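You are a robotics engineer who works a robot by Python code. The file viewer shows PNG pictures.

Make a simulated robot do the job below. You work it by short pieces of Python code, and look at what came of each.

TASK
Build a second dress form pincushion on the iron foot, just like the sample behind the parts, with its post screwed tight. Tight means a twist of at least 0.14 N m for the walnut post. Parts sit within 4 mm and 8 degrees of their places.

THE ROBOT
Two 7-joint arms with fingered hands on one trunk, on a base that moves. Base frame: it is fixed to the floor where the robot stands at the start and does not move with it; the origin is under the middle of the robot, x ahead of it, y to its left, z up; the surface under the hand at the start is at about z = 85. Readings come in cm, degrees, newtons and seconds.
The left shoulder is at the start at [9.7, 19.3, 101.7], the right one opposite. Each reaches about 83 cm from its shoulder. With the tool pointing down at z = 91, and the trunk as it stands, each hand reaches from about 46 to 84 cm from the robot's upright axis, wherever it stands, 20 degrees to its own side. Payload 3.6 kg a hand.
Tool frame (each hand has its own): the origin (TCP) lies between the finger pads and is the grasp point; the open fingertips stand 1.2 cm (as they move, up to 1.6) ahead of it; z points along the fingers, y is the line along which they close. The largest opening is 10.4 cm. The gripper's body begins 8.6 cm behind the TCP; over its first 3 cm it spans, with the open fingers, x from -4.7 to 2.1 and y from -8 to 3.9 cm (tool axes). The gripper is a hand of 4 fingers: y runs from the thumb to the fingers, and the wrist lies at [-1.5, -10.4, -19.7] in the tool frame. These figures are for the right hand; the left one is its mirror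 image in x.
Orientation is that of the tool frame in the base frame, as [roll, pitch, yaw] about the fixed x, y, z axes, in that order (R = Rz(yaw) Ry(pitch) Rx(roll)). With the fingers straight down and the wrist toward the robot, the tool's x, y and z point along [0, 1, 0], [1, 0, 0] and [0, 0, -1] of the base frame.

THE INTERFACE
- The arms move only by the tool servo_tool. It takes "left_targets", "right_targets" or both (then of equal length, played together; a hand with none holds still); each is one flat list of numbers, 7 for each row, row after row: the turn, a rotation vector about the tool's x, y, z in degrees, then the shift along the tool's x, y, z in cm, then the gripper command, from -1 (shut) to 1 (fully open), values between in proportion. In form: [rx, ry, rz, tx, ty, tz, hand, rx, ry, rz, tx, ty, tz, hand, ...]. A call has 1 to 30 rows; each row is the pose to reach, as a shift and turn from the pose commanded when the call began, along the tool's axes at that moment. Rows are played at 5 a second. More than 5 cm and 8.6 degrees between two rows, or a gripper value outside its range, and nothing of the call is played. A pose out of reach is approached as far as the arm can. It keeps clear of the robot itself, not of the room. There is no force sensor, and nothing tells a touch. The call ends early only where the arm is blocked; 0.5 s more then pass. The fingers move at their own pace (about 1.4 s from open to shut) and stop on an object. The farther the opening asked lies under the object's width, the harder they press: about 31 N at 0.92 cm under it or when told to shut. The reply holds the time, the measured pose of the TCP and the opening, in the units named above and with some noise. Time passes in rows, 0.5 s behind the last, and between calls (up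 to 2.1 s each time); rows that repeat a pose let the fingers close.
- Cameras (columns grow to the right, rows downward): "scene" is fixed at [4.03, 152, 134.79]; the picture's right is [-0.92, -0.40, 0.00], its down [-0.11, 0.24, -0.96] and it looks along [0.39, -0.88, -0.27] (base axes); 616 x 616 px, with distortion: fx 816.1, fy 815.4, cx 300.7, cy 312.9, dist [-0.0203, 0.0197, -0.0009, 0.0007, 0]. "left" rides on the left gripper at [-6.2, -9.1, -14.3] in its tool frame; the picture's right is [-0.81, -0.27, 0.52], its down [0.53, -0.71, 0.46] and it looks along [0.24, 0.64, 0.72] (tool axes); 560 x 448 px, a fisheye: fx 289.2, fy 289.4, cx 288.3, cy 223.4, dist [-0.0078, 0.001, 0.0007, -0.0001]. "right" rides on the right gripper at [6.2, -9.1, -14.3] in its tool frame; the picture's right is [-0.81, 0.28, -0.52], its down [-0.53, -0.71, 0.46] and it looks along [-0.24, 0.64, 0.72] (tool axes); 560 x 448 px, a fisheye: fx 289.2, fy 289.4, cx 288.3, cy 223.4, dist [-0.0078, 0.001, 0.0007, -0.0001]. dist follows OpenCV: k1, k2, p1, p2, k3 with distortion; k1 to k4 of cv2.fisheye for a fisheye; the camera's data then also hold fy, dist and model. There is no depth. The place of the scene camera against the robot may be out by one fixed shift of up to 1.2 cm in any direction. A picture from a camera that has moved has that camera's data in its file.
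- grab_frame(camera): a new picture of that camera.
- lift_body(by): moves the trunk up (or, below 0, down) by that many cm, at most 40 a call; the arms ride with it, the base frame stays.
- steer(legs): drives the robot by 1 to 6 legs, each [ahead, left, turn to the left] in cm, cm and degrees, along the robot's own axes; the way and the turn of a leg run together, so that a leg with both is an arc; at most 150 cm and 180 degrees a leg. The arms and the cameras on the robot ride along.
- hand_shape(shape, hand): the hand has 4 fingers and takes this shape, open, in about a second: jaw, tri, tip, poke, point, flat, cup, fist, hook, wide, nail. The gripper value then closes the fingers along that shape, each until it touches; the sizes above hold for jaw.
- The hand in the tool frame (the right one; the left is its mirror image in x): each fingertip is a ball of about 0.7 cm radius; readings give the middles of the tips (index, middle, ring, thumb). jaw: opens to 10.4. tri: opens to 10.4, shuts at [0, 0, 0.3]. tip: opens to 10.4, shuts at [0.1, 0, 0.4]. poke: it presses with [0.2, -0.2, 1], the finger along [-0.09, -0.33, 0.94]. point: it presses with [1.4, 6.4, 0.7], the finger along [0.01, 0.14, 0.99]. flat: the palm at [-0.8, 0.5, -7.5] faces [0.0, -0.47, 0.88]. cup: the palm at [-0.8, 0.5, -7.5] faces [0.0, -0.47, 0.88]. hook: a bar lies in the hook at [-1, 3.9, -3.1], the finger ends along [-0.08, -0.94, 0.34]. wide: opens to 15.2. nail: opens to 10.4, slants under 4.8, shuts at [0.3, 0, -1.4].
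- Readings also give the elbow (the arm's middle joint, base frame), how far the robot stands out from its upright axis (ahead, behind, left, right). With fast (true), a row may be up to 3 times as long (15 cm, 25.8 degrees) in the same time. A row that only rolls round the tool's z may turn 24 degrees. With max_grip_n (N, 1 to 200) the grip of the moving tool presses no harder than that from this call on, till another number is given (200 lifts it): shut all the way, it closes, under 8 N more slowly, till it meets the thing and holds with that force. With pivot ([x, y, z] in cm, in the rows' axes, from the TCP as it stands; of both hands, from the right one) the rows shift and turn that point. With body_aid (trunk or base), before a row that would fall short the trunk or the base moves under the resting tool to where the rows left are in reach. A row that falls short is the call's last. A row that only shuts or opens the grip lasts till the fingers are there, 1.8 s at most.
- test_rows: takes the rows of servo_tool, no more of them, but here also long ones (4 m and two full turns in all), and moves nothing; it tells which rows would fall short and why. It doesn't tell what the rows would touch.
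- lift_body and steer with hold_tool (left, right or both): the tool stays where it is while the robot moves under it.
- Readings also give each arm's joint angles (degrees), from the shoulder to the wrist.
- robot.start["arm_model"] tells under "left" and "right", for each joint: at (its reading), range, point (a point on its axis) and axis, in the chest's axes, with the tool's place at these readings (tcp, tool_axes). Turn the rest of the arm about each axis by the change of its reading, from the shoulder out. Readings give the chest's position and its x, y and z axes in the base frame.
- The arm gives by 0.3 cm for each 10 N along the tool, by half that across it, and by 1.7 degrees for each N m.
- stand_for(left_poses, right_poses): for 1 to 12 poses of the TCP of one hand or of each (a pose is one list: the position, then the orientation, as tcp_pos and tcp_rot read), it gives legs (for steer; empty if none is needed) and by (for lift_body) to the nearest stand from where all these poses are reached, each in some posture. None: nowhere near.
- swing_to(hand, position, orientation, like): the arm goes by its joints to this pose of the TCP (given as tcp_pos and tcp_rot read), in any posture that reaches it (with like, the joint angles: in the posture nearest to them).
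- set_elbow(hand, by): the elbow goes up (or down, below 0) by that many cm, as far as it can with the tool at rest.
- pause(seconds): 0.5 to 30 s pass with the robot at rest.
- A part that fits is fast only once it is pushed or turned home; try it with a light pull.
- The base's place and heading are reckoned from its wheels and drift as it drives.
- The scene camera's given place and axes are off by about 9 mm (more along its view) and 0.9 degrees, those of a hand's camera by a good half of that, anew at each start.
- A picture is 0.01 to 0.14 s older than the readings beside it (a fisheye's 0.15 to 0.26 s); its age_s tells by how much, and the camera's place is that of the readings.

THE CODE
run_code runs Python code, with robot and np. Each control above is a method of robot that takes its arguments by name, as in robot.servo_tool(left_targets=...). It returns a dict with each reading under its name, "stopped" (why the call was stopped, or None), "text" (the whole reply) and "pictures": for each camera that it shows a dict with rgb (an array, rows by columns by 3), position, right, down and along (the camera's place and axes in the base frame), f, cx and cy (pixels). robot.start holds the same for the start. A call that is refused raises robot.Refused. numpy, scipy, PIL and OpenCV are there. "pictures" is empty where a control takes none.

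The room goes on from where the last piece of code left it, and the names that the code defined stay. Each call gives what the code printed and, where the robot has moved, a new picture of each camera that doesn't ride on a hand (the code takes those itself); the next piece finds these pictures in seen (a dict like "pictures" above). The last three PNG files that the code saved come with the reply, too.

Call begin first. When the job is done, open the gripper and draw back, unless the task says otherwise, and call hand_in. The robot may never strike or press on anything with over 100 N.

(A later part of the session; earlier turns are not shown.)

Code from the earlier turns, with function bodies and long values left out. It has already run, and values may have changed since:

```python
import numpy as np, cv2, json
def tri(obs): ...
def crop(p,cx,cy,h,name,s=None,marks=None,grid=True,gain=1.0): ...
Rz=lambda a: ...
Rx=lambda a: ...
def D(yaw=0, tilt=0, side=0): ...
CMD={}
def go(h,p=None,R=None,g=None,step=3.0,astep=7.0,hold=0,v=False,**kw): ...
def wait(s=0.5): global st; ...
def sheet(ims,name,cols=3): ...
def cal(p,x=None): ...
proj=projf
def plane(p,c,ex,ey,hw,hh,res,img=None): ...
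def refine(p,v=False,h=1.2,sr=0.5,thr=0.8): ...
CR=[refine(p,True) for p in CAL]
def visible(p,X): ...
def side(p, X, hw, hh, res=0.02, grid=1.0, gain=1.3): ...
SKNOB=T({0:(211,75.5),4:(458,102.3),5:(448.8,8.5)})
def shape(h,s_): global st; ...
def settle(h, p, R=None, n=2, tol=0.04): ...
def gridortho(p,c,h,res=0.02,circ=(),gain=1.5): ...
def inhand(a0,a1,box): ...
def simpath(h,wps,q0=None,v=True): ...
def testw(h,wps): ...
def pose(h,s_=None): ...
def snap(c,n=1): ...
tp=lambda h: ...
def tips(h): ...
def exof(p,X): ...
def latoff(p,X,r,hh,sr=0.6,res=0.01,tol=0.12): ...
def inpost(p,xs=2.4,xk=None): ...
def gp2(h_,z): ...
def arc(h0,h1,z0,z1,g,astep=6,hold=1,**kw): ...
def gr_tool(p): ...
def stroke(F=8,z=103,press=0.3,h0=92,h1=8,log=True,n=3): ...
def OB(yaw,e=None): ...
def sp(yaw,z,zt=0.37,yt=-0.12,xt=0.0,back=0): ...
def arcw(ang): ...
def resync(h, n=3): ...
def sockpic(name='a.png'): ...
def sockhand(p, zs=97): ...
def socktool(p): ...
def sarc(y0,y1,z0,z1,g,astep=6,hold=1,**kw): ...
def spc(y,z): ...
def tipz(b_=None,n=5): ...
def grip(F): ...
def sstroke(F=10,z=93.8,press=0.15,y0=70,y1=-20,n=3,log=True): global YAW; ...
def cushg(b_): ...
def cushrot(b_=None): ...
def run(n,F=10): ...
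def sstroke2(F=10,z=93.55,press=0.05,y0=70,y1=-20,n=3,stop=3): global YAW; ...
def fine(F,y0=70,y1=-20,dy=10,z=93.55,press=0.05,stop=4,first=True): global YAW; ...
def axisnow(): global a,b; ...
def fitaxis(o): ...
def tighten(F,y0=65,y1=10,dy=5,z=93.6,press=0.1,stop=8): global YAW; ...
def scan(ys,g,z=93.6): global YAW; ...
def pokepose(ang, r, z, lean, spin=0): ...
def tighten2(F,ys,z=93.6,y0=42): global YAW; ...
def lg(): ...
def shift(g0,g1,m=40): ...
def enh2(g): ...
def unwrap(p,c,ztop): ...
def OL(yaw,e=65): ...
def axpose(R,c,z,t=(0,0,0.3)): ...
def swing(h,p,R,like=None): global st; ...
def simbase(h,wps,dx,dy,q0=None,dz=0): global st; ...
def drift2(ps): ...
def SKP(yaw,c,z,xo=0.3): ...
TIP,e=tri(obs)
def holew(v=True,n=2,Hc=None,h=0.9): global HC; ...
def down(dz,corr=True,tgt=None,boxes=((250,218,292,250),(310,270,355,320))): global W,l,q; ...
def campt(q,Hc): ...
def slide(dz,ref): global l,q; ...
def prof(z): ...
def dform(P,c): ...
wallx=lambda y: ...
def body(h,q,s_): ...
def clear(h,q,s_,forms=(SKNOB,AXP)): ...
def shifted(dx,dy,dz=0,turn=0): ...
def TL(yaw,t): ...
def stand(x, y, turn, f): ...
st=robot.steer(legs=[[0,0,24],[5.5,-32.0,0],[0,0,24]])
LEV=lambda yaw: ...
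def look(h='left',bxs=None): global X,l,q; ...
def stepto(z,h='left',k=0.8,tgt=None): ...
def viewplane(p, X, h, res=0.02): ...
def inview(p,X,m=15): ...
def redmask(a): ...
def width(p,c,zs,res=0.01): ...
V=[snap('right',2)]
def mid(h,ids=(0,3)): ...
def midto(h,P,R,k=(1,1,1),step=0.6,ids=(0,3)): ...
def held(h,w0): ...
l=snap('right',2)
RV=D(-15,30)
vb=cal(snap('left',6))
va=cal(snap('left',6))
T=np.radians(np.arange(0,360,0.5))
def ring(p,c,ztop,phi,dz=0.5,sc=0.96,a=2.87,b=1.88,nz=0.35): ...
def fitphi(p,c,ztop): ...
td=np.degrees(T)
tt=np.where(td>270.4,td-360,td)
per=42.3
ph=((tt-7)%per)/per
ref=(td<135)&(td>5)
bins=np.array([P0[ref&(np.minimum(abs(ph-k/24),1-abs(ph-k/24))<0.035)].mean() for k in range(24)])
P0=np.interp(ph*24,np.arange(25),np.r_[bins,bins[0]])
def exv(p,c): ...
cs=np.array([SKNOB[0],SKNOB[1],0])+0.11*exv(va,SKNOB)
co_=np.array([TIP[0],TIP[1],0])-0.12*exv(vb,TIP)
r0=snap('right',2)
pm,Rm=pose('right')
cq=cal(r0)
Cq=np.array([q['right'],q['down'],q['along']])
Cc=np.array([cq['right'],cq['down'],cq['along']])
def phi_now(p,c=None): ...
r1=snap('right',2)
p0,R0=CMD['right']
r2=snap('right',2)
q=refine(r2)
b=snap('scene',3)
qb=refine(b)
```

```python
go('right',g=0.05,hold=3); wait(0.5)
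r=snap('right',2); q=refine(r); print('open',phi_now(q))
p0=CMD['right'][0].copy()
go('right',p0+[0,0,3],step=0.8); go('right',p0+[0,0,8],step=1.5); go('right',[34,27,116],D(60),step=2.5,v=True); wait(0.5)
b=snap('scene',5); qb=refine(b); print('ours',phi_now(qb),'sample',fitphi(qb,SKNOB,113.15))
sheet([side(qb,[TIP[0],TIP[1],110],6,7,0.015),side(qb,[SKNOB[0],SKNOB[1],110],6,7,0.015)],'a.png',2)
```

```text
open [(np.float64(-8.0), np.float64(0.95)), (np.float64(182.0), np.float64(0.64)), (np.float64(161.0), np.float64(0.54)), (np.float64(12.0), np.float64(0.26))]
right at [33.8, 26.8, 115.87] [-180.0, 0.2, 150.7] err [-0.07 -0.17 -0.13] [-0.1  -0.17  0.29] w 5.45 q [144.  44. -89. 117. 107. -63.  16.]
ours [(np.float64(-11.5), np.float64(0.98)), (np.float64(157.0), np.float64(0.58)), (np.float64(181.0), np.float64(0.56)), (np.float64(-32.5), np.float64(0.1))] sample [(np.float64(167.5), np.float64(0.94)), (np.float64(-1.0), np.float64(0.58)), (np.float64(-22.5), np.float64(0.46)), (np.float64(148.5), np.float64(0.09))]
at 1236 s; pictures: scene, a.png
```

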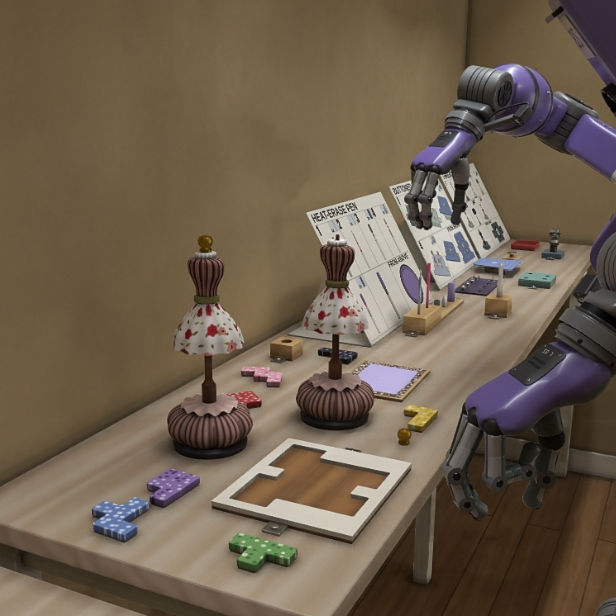

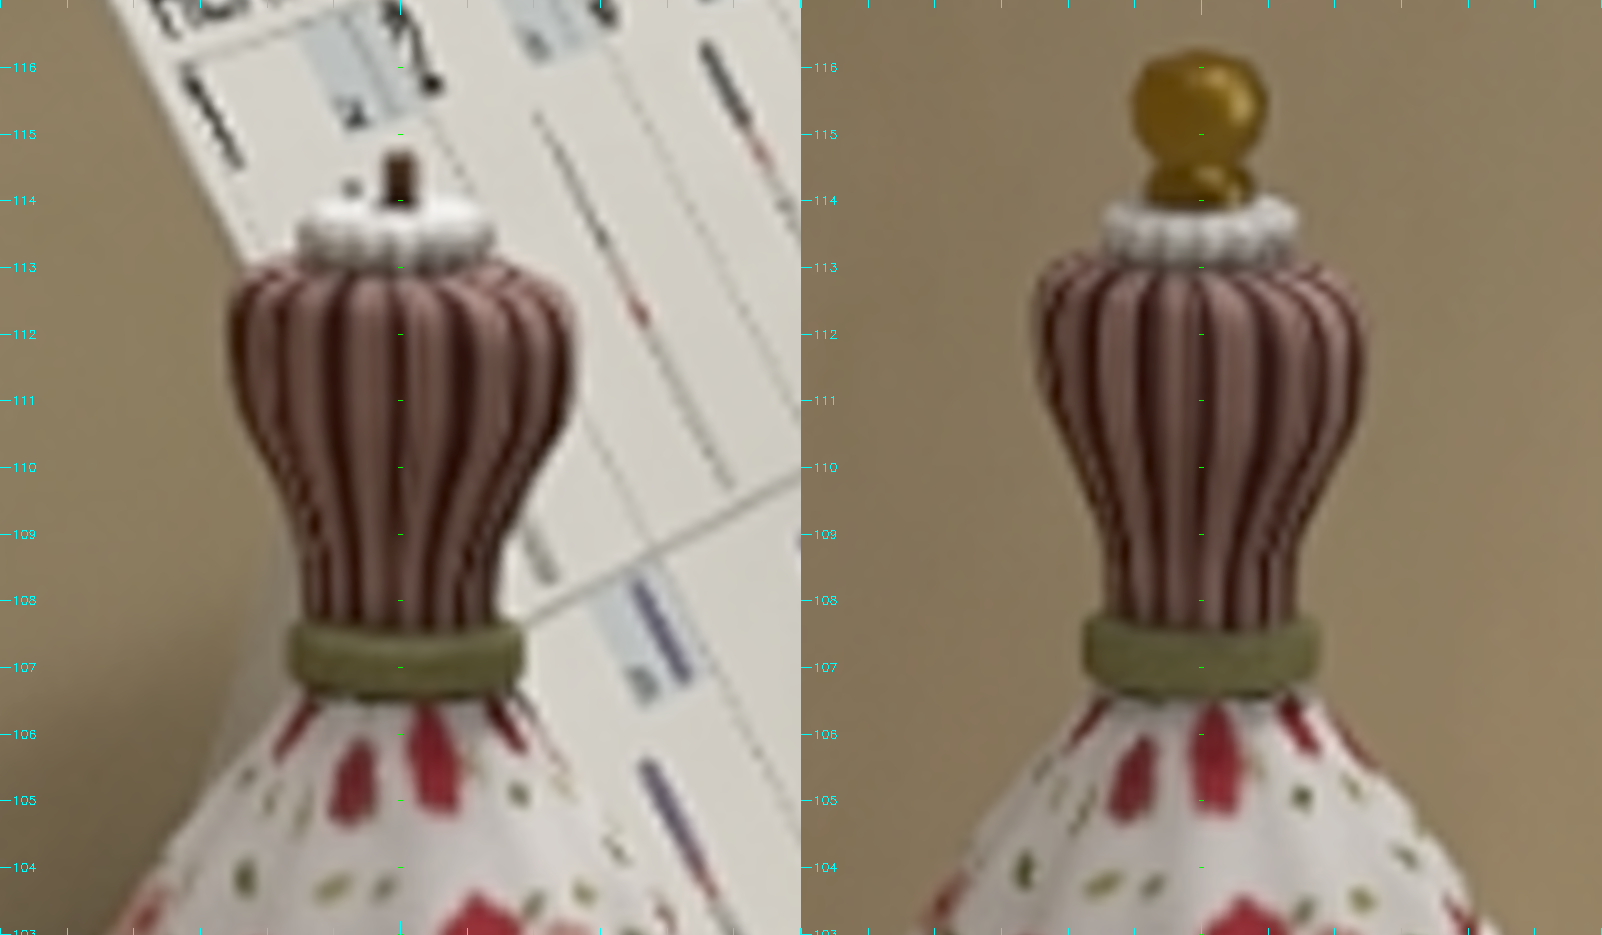

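```python
KN=np.array([33.45,43.62,86.85])
def ballc(p,X,r=1.02,dbg=None):
    # centre of the knob's ball from its outline (upper half), in the plane square to the line of sight
    X=np.array(X,float); d=X-p['position']; d/=np.linalg.norm(d); ex=np.cross(d,[0,0,1.]); ex/=np.linalg.norm(ex); ey=np.cross(d,ex)
    a=plane(p,X,ex,ey,1.8,1.8,0.01).astype(np.float32)+6; m=cv2.GaussianBlur(np.log(a[...,0]/a[...,2]),(0,0),2); n=m.shape[0]//2
    lo=np.median(np.r_[m[0],m[:,0],m[:,-1]]); hi=np.median(m[n-70:n+70,n-70:n+70]); k=(m>(lo*0.6+hi*0.4)).astype(np.uint8)
    cs,_=cv2.findContours(k,0,1); c=max(cs,key=cv2.contourArea)[:,0,:].astype(float); (cx,cy),rr=cv2.minEnclosingCircle(c.astype(np.float32))
    return X+ex*(cx-n)*0.01+ey*(cy-n)*0.01,rr*0.01
obs=[]
for p in list(CR)+V[:0]:
    if visible(p,KN):
        d=KN-p['position']
        if -d[2]/np.linalg.norm(d)>0.96: W,rr=ballc(p,KN); obs.append((p,proj(p,W)[0])); print(W,round(rr,2))
KN2,e=tri(obs); print(KN2)
resync('right'); RK=D(45,2.0)
wps=[(np.array([31,40,106.]),RK),(np.array([33.5,43.7,92.]),RK),(np.array([33.5,43.7,87.]),RK)]
simpath('right',wps); print(testw('right',wps))
go('right',[31,32,112],D(50),g=-0.35); go('right',*wps[0],v=True); go('right',*wps[1],step=2,hold=1,v=True)
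for g in [-0.55,-0.66,-0.75,-0.35]:
    go('right',g=g,hold=3); print(g,st['right_gripper_width'],tips('right'))
```

```text
[33.47 43.57 86.84] 1.0
[33.44 43.63 86.85] 1.0
[33.38 43.69 86.84] 1.04
[33.43 43.66 86.85] 1.03
[33.44 43.65 86.85] 1.01
[33.5  43.69 86.83] 1.04
[33.46 43.66 86.84] 1.02
[33.45 43.65 86.86] 1.02
[33.43 43.65 86.85] 1.01
[33.42 43.66 86.58]
[ 31.  40. 106.] [ 142.   19. -100.  123.   72.  -57.   70.] err 0.0 elb [ 26.   3. 131.] wr [ 24.  31. 125.]
[33.5 43.7 92. ] [ 125.    9. -112.  112.   48.  -53.   79.] err 0.0 elb [ 30.   8. 122.] wr [ 27.  35. 111.]
[33.5 43.7 87. ] [ 119.    7. -115.  109.   40.  -52.   81.] err 0.0 elb [ 30.   9. 118.] wr [ 27.  35. 106.]
5
every row is in reach
right fingertips at the last pose, as now bent (base frame): [[35.1, 46.8, 86.8], [36.3, 45.4, 86.8], [34.4, 41.3, 92.6], [30.7, 41.1, 86.7]]
right at [30.64, 40.08, 105.85] [178.2, -0.3, 135.3] err [-0.14  0.14 -0.15] [ 0.07  0.35 -0.11] w 3.45 q [ 141.   18. -100.  123.   72.  -58.   71.]
right at [33.05, 43.76, 92.23] [178.2, -0.3, 135.4] err [-0.2   0.1   0.23] [ 0.07  0.35 -0.01] w 3.45 q [ 126.    9. -111.  113.   49.  -53.   79.]
-0.55 2.48 [[0.86, 1.83, 0.41], [-0.93, 1.95, 0.38], [0.06, -1.97, 0.31]]
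-0.66 1.98 [[0.93, 1.63, 0.33], [-0.92, 1.58, 0.47], [-0.04, -1.71, 0.3]]
-0.75 1.41 [[0.93, 1.29, 0.37], [-0.88, 1.4, 0.31], [0.04, -1.41, 0.23]]
-0.35 3.44 [[0.88, 2.38, 0.4], [-0.84, 2.5, 0.35], [-0.01, -2.5, 0.26]]
at 1247 s; pictures: scene
```

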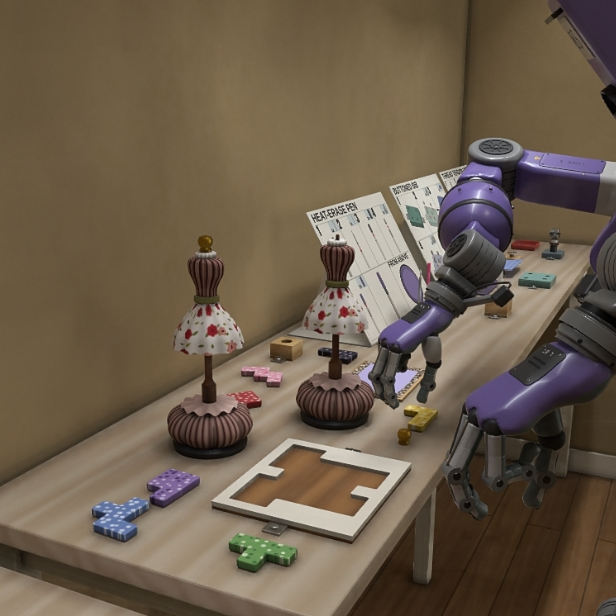

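```python
KN=np.array([33.44,43.66,86.85]); LOC=np.array([0.02,0.12,0.33])
def locto(h,P,R,k=(1,1,1),step=0.6):
    pm,Rm=pose(h); go(h,CMD[h][0]+(np.array(P)-R@LOC-pm)*k,R@Rm.T@CMD[h][1],step=step,hold=1); wait(0.5); pm,Rm=pose(h); print('pinch at',pm+Rm@LOC)
locto('right',[33.48,43.7,89.2],RK,step=1.0)
def seeknob():
    global r,b,qb,cq
    r=snap('right',2); cq=cal(r); b=snap('scene',3); qb=refine(b); pm,Rm=pose('right')
    return [viewplane(cq,KN,3,0.01),side(qb,KN,3,3,0.01,gain=1.4)]
ims=seeknob()
locto('right',[33.48,43.7,86.68],RK,step=0.6)
ims+=seeknob(); print(tp('right'))
for a in ims[::2]: cv2.circle(a,(300,300),102,(0,255,0),1)
sheet(ims,'a.png',2)
```

```text
pinch at [33.54 43.59 89.1 ]
pinch at [33.56 43.78 86.7 ]
[[34.55 45.99 86.71]
 [35.85 44.86 86.78]
 [34.63 41.3  92.65]
 [31.73 41.91 86.68]]
at 1250 s; pictures: scene, a.png
```

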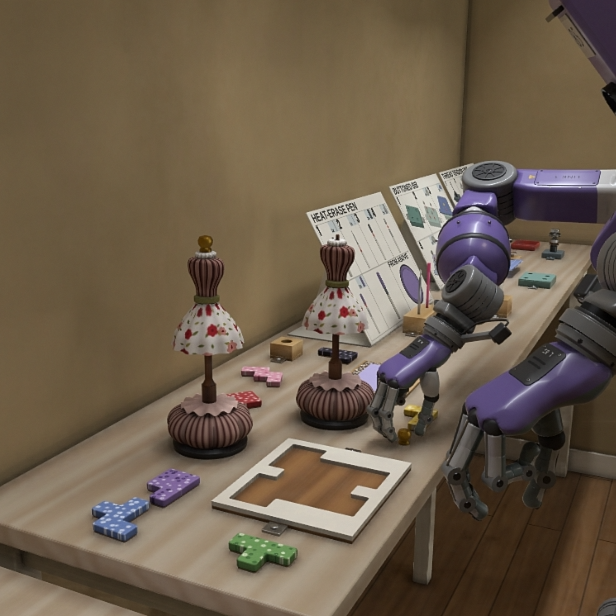

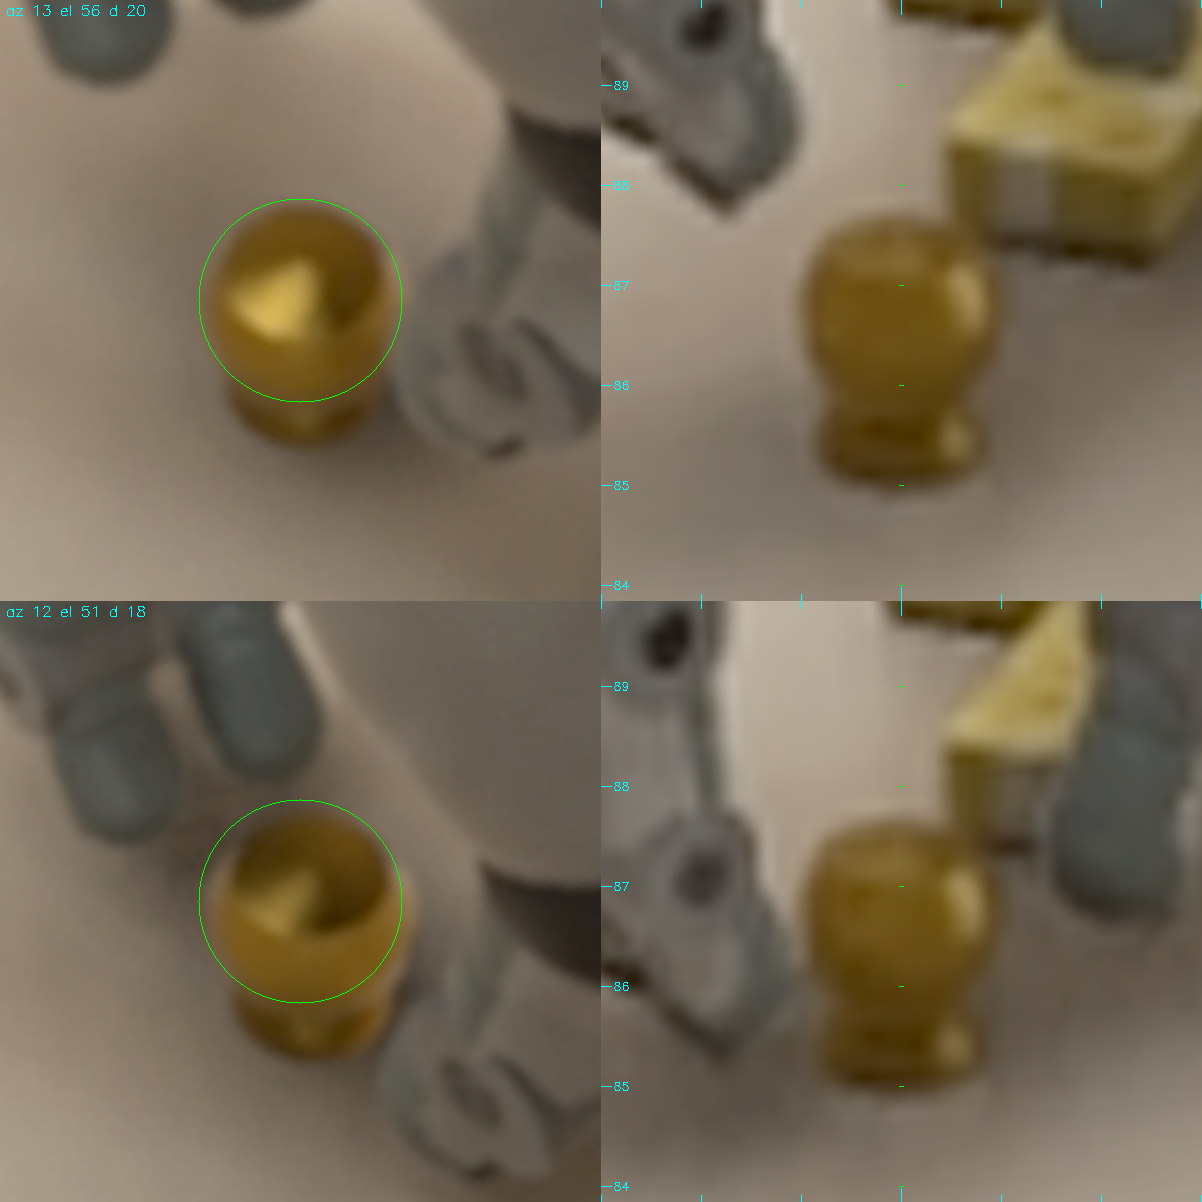

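```python
go('right',CMD['right'][0]+[-0.13,-0.22,0],g=-0.52,hold=3); wait(0.5)
pm,Rm=pose('right'); PC=pm+Rm@LOC; print(PC,tp('right'))
r=snap('right',3); cq=cal(r); b=snap('scene',3); qb=refine(b)
def drawknob(p,c,zb,h=3,res=0.008):
    # picture square to the line of sight with the knob's rings drawn for the axis at c, bottom at zb
    X=np.array([c[0],c[1],zb+1.3]); d=X-p['position']; d/=np.linalg.norm(d); ex=np.cross(d,[0,0,1.]); ex/=np.linalg.norm(ex); ey=np.cross(d,ex)
    a=plane(p,X,ex,ey,h,h,res); a=np.clip(255*(a/255.)**(1/1.4),0,255).astype(np.uint8); n=a.shape[0]//2; L=(X-p['position'])@d
    for rr,z in [(0.85,0.25),(1.04,1.58),(0.78,2.13)]:
        P=np.c_[c[0]+rr*np.cos(T[::12]),c[1]+rr*np.sin(T[::12]),0*T[::12]+zb+z]-p['position']; P=P*(L/(P@d))[:,None]
        for u,v in zip(P@ex/res+n,P@ey/res+n): cv2.circle(a,(int(round(u)),int(round(v))),1,(0,255,0),-1)
    return a
sheet([drawknob(cq,PC,85.27),drawknob(qb,KN,85.27)],'a.png',2)
```

```text
[33.33 43.52 86.71] [[33.87 45.3  86.71]
 [35.32 44.19 86.82]
 [34.39 41.04 92.66]
 [31.81 42.01 86.63]]
at 1251 s; pictures: scene, a.png
```

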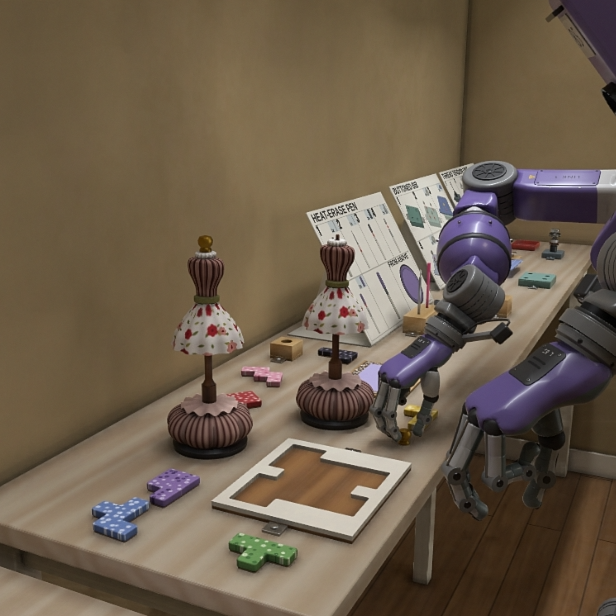

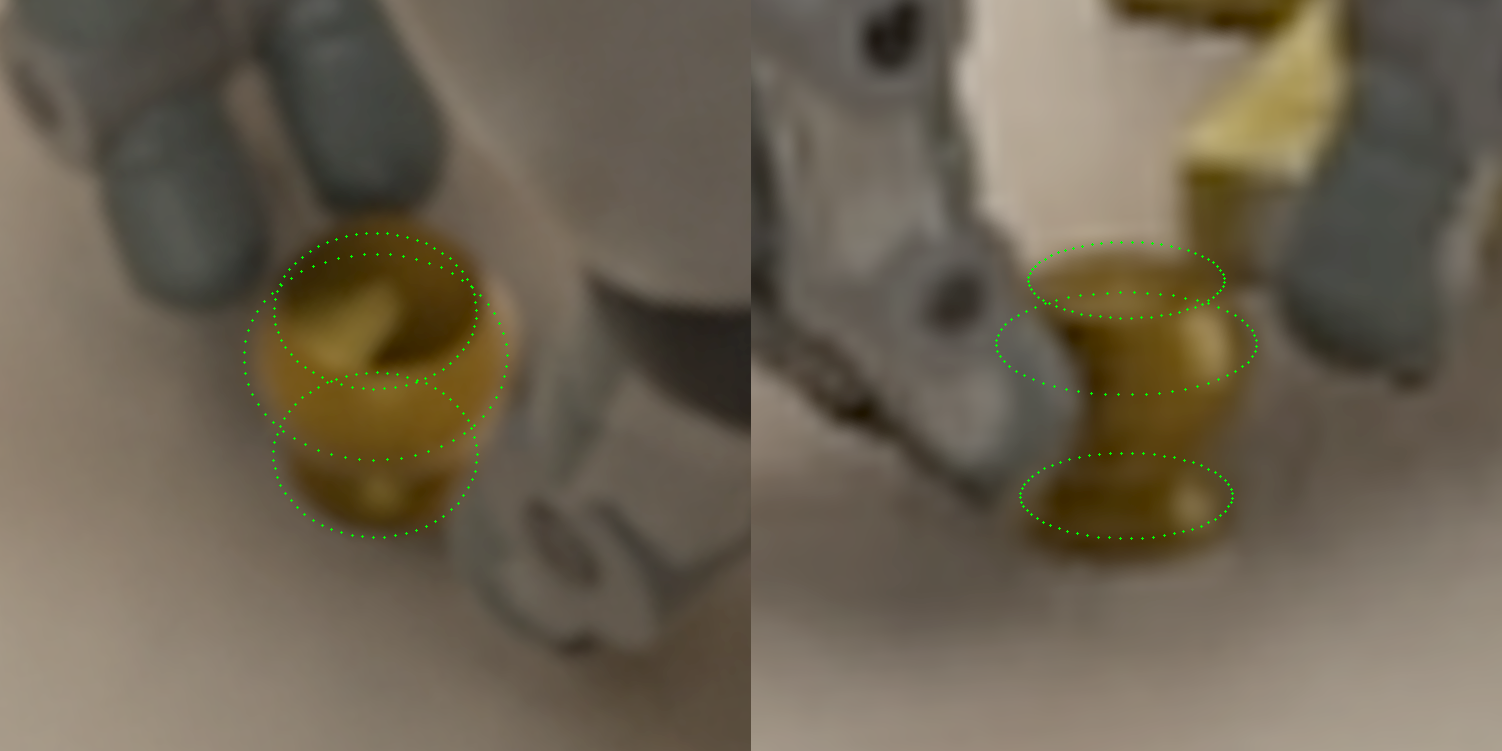

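```python
go('right',CMD['right'][0]+[0.1,-0.02,-0.05],hold=2); wait(0.5)
pm,Rm=pose('right'); PC=pm+Rm@LOC; print(PC)
r0=snap('right',3); ims=[drawknob(cal(r0),PC,85.22,2.5)]
go('right',g=-1,hold=4,max_grip_n=4,v=True); wait(0.5); print(tp('right'),tips('right'))
r1=snap('right',3); b1=snap('scene',4); p1,R1=pose('right'); PC=p1+R1@LOC
ims+=[drawknob(cal(r1),PC,85.22,2.5),drawknob(refine(b1),KN,85.2,2.5)]
sheet(ims,'a.png',3)
```

```text
[33.65 43.61 86.58]
right at [33.32, 43.47, 86.9] [177.9, 0.3, 135.4] err [0.07 0.12 0.09] [-0.21  0.07 -0.13] w 1.48 q [ 118.    8. -115.  110.   39.  -53.   81.]
[[34.   45.25 86.55]
 [35.1  43.87 86.57]
 [34.78 41.26 93.12]
 [32.51 42.44 86.53]] [[0.92, 1.52, 0.42], [-0.83, 1.32, 0.4], [-0.01, -1.52, 0.33]]
at 1255 s; pictures: scene, a.png
```

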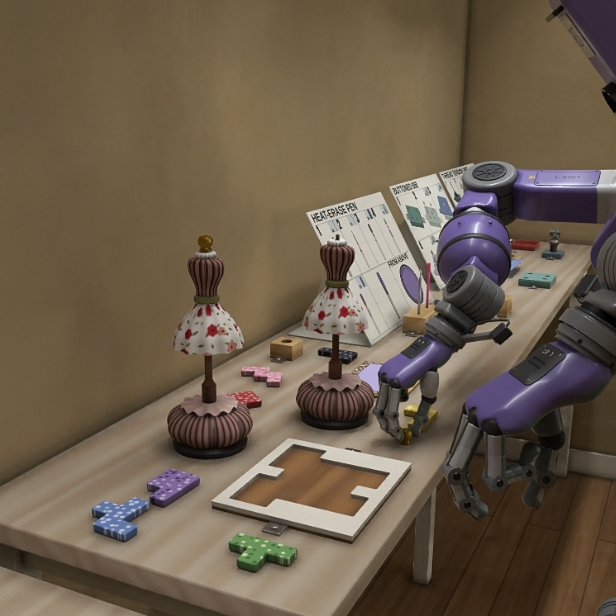

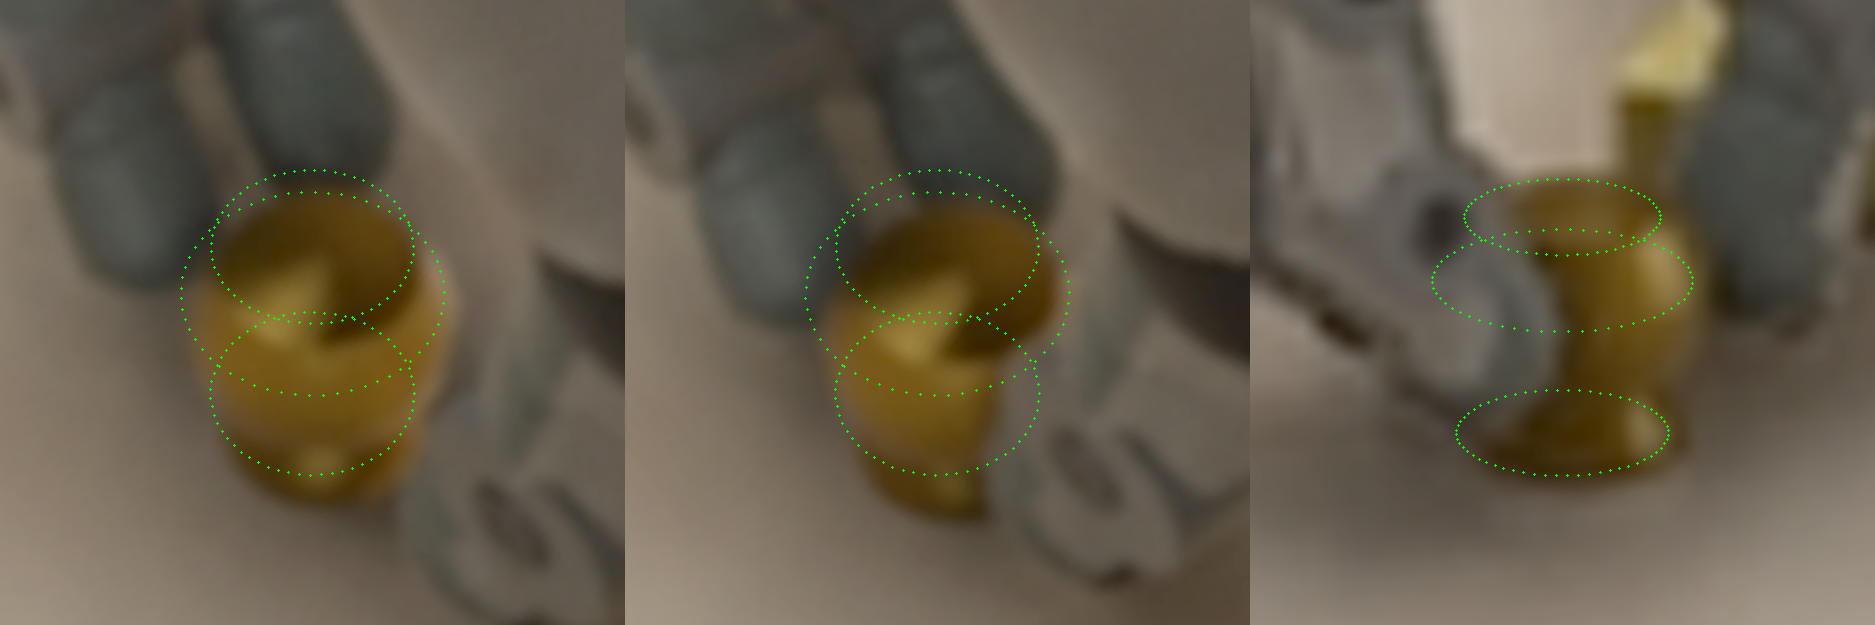

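```python
uv1=proj(cal(r1),KN+[-0.1,-0.1,0])[0]; bx=(int(uv1[0])-16,int(uv1[1])-16,int(uv1[0])+14,int(uv1[1])+10); print(uv1)
p0=CMD['right'][0].copy()
for d in [(0,0,1.3),(0,0,1.3),(1.5,2,1.3),(1.5,2,2.8),(0,2,1.3),(0,0,1.3)]:
    go('right',p0+d,step=0.7,hold=2); wait(1.0); r=snap('right',2); print(inhand(r1,r,bx),st['right_gripper_width'],tips('right'))
b=snap('scene',4); pm,Rm=pose('right'); PC=pm+Rm@LOC
sheet([crop(r1,uv1[0],uv1[1],35,None,s=8,gain=1.4),crop(r,uv1[0],uv1[1],35,None,s=8,gain=1.4),side(refine(b),KN+[0,0,1],2.5,2.5,0.009,gain=1.5)],'a.png',3)
```

```text
[282.6  273.36]
[0.16 0.39 0.91] 1.44 [[0.92, 1.52, 0.42], [-0.83, 1.32, 0.4], [-0.01, -1.52, 0.33]]
[0.16 0.39 0.91] 1.44 [[0.92, 1.52, 0.42], [-0.83, 1.32, 0.4], [-0.01, -1.52, 0.33]]
[0.35 0.51 0.92] 1.44 [[0.92, 1.52, 0.42], [-0.83, 1.32, 0.4], [-0.01, -1.52, 0.33]]
[0.2  0.96 0.73] 1.44 [[0.92, 1.52, 0.42], [-0.83, 1.32, 0.4], [-0.01, -1.52, 0.33]]
[0.54 0.67 0.91] 1.44 [[0.92, 1.52, 0.42], [-0.83, 1.32, 0.4], [-0.01, -1.52, 0.33]]
[0.16 0.41 0.91] 1.44 [[0.92, 1.52, 0.42], [-0.83, 1.32, 0.4], [-0.01, -1.52, 0.33]]
at 1268 s; pictures: scene, a.png
```

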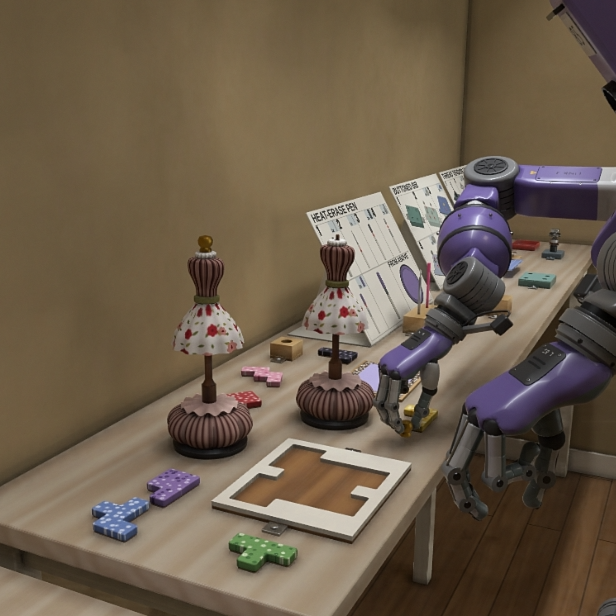

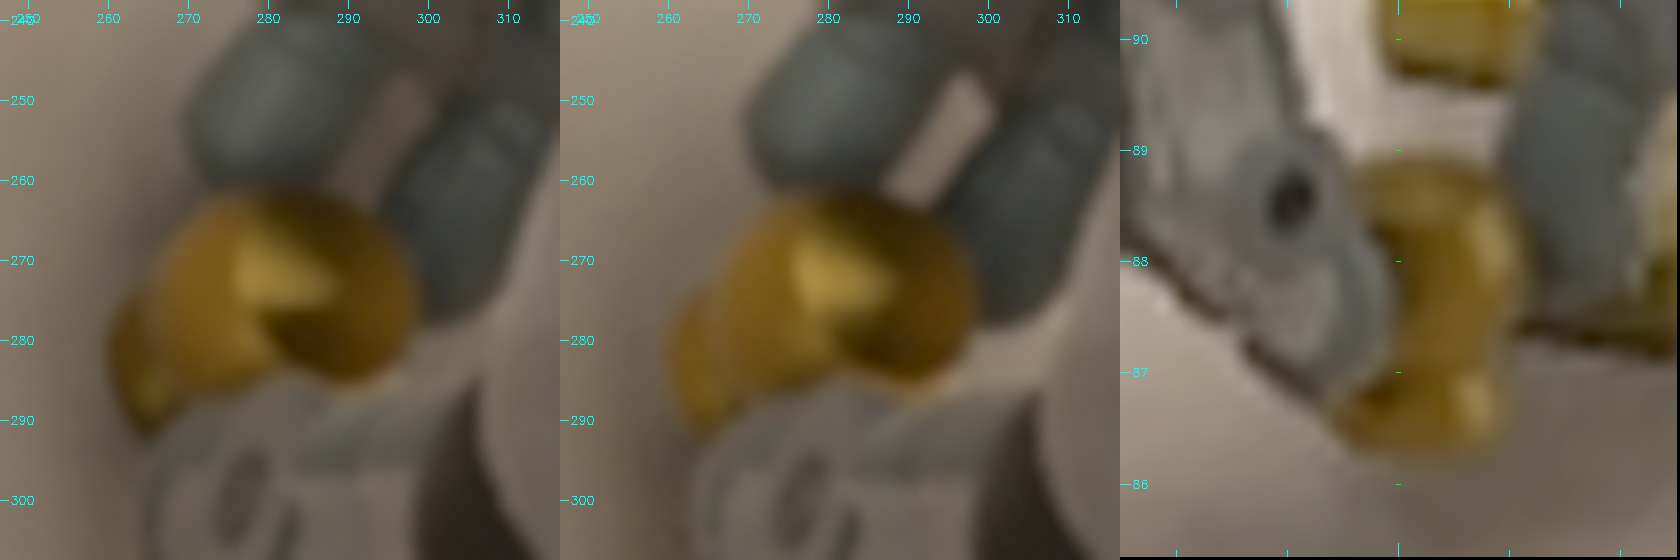

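```python
lref=r; RP=Rz(-18)@R1
for p,R in [((33.3,43.3,96),R1),((33,42,108),R1),((36,39,118.5),Rz(-10)@R1),((46.7,38.45,118.3),RP)]:
    go('right',p,R,step=1.0,astep=2,hold=1); wait(0.5); held('right',1.44)
resync('left')
PL=np.array([47.0,51.0,104.5])
wps=[(np.array([26,78,106.]),D(10,15)),(np.array([38,60,105.]),RV),(PL,RV)]
print(testw('left',wps))
go('left',*wps[0]); go('left',*wps[1],step=2.5); go('left',*wps[2],step=1.5,hold=1,v=True); wait(0.5)
def views(z=115.2,h=2.6,res=0.008):
    global l,r,b,ql,qr,qb
    l=snap('left',3); ql=cal(l); r=snap('right',2); qr=refine(r); b=snap('scene',4); qb=refine(b)
    return [side(ql,[TIP[0],TIP[1],z],h,h,res,gain=1.3),side(qb,[TIP[0],TIP[1],z],h,h,res,gain=1.3),viewplane(qr,[TIP[0],TIP[1],z],h,res)]
sheet(views(116,2.6,0.0085),'a.png',3)
```

```text
[33.27 43.32 96.  ] [ 0.19 -0.03  0.81] 1.44
[ 32.93  42.07 108.12] [0.53 0.87 0.86] 1.42
[ 36.07  38.96 118.59] [1.13 1.43 0.8 ] 1.29
[ 46.74  38.33 118.18] [1.47 1.5  0.79] 1.33
6
every row is in reach
left fingertips at the last pose, as now bent (base frame): [[48.6, 49.8, 105.4], [49.1, 51.4, 105.5], [43.9, 54.4, 108.9], [44.5, 51.7, 102.9]]
left at [46.46, 51.2, 104.4] [149.8, -0.1, 75.2] err [-0.24  0.14 -0.1 ] [ 0.04 -0.22 -0.21] w 3.69 q [-23. 112.  37. 127.  14. -34.  92.]
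at 1287 s; pictures: scene, a.png
```

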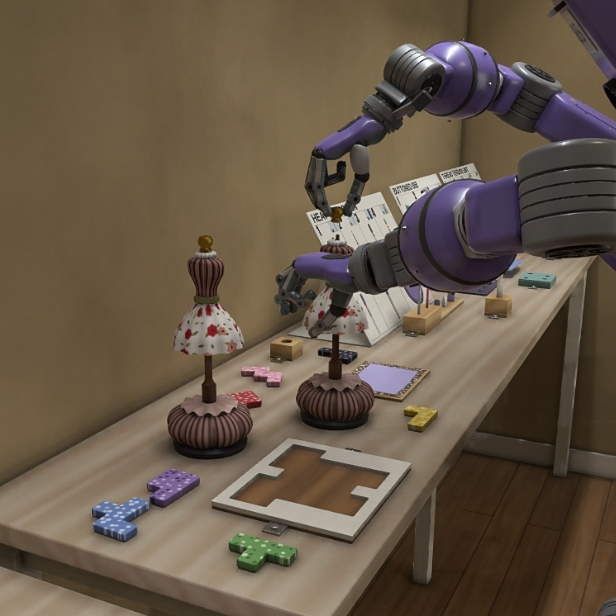

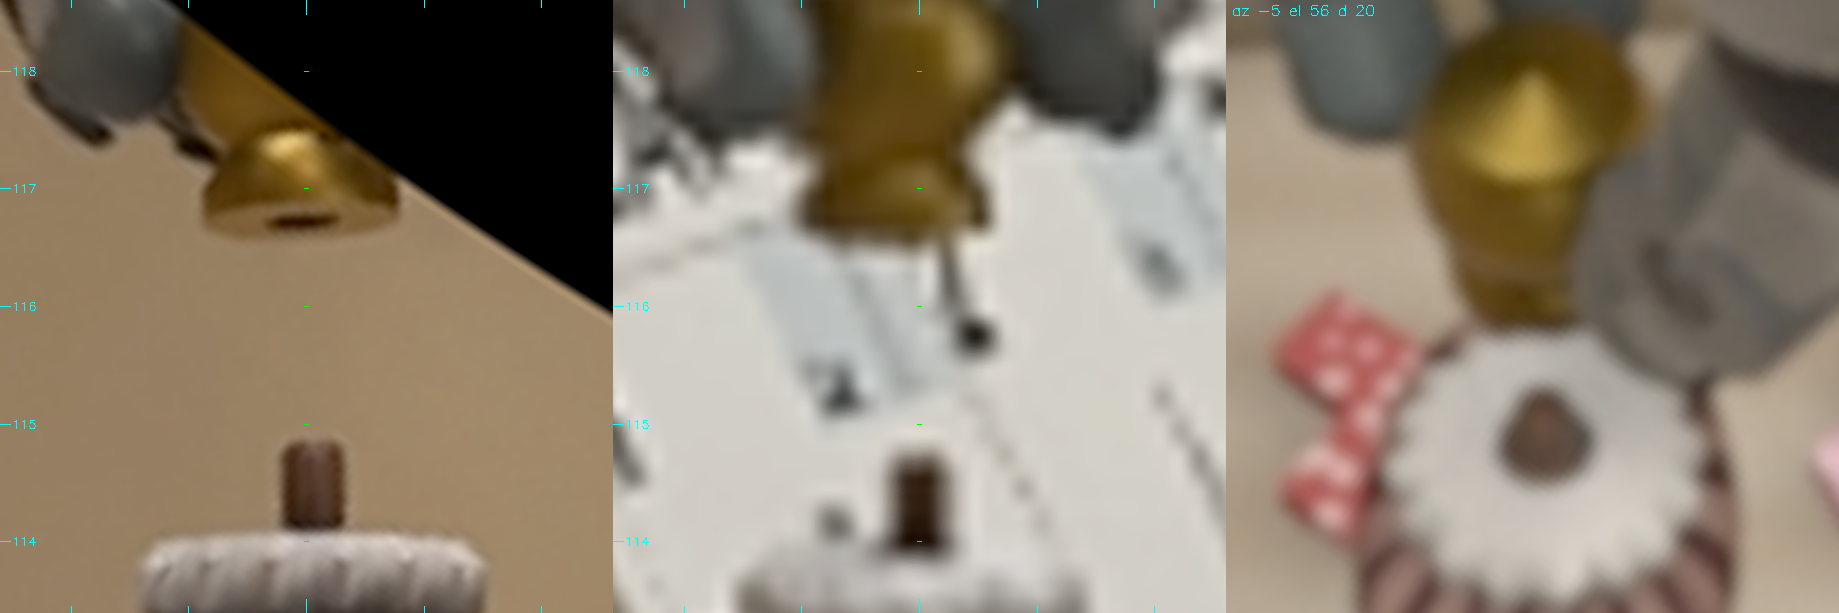

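```python
KB=np.array([TIP[0]+0.2,TIP[1],116.6])   # knob's bottom centre (approx.)
pm,Rm=pose('right'); KL=Rm.T@(KB+[0.1,0,0]-pm); print(KL)
def kmove(d,rot=None):
    p,R=CMD['right']; Rn=R if rot is None else rot@R
    go('right',p+R@KL-Rn@KL+d,Rn,step=0.3,astep=1.5,hold=1); wait(0.5)
def offs(zb):
    o=[]
    for p,dz in ((ql,0.14),(qb,0.0)):
        t=latoff(p,np.array([TIP[0],TIP[1],114.3+dz]),0.26,0.12,0.4); k=latoff(p,np.array([TIP[0],TIP[1],zb+0.22+dz]),0.83,0.08,0.5,tol=0.06)
        o.append((k[0]-t[0],t[2][:2],round(k[1],2),round(t[1],2)))
    d=np.linalg.solve(np.array([a[1] for a in o]),[a[0] for a in o]); print('lat',[round(a[0],2) for a in o],'r',[a[2:] for a in o],'d',d,'w',st['right_gripper_width'],'tcp',pose('right')[0]); return d
d=offs(116.58)
kmove(np.r_[-d,-1.3],Rx(3.2))
ims=views(115.4,2.6,0.0085); d=offs(115.28); sheet(ims,'a.png',3)
```

```text
[0.09 0.13 1.65]
lat [np.float64(-0.11), np.float64(-0.23)] r [(np.float64(0.82), np.float64(0.26)), (np.float64(0.78), np.float64(0.23))] d [ 0.26 -0.04] w 1.35 tcp [ 46.79  38.3  118.24]
lat [np.float64(-0.12), np.float64(-0.04)] r [(np.float64(0.84), np.float64(0.25)), (np.float64(0.78), np.float64(0.23))] d [-0.01  0.15] w 1.55 tcp [ 46.47  38.38 117.04]
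at 1289 s; pictures: scene, a.png
```

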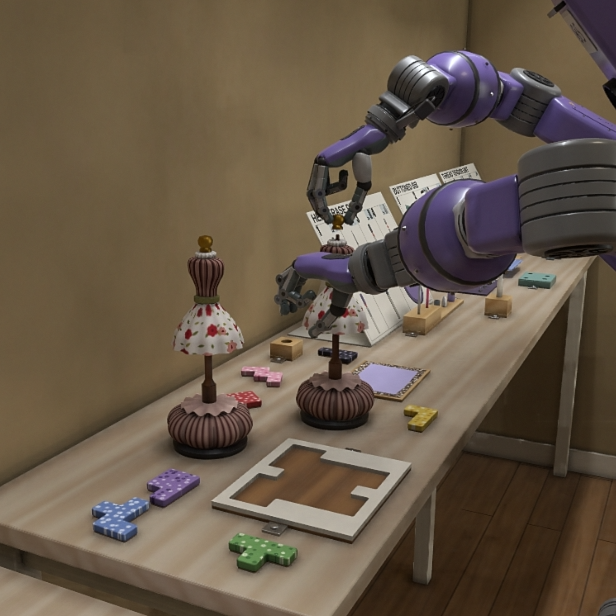

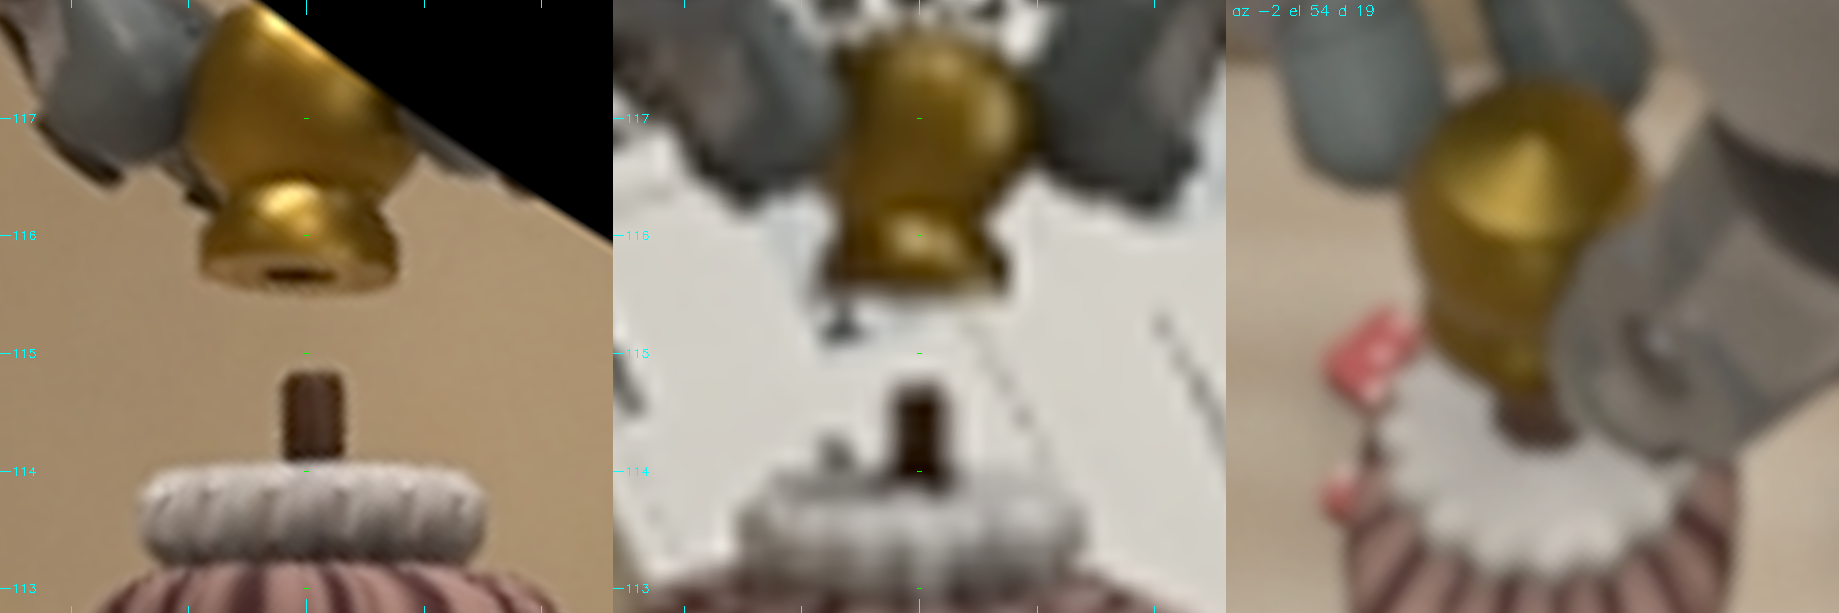

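```python
def zbot():  # knob's bottom in the scene frame, from the hand's reading
    pm,Rm=pose('right'); return (pm+Rm@KL)[2]+ZO
pm,Rm=pose('right'); ZO=115.53-(pm+Rm@KL)[2]; print(ZO)
kmove(np.r_[-d*0.9,-0.55],Rx(-1.0))
for i in range(4):
    ims=views(115.2,2.2,0.0075); d=offs(zbot()); print(zbot())
    if np.linalg.norm(d)<0.06: break
    kmove(np.r_[-d*0.7,0])
sheet(ims,'a.png',3)
```

```text
0.11879688697214874
lat [np.float64(0.09), np.float64(0.03)] r [(np.float64(0.82), np.float64(0.25)), (np.float64(0.82), np.float64(0.23))] d [ 0.01 -0.11] w 1.55 tcp [ 46.5   38.2  116.44]
114.92587545652171
lat [np.float64(0.05), np.float64(0.04)] r [(np.float64(0.8), np.float64(0.25)), (np.float64(0.78), np.float64(0.23))] d [-0.03 -0.04] w 1.55 tcp [ 46.42  38.25 116.6 ]
115.08573927707033
at 1292 s; pictures: scene, a.png
```

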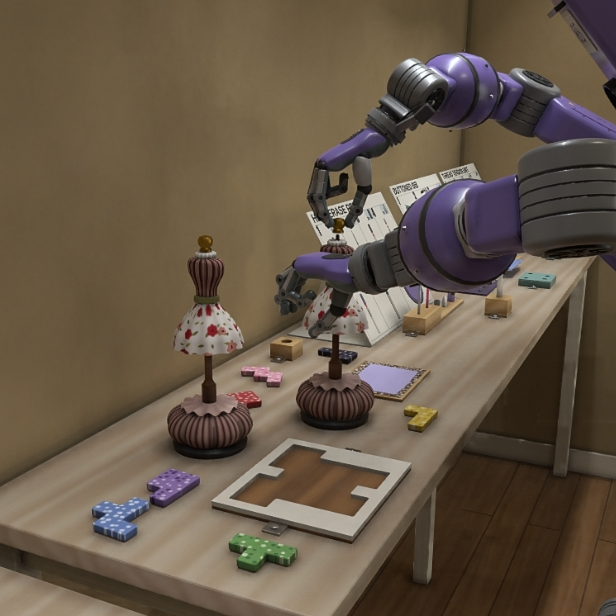

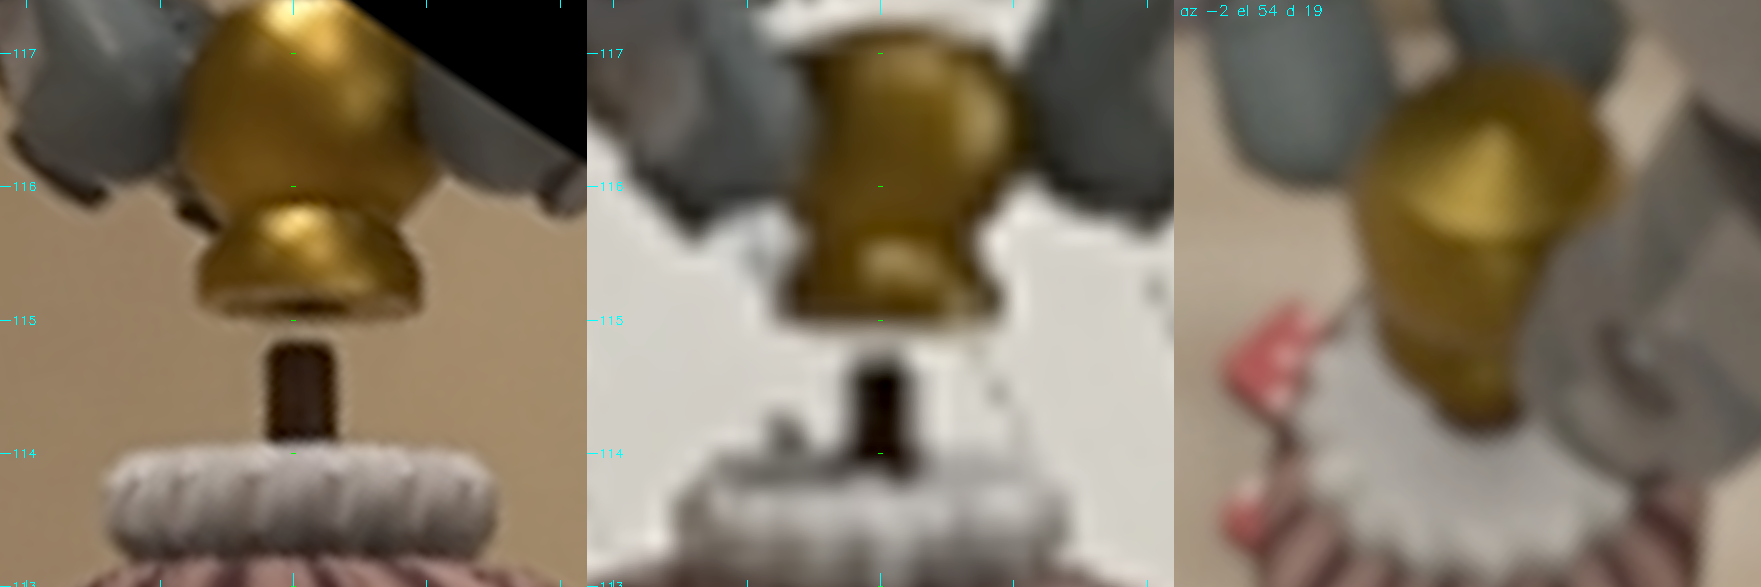

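```python
kmove(np.r_[-d*0.6,-0.45])
ims=views(115.0,2.2,0.0075); print(zbot(),st['right_gripper_width'],pose('right')[0],CMD['right'][0]); sheet(ims,'a.png',3)
```

```text
114.58573927707033 1.55 [ 46.47  38.24 116.1 ] [ 46.46  38.39 115.99]
at 1293 s; pictures: scene, a.png
```

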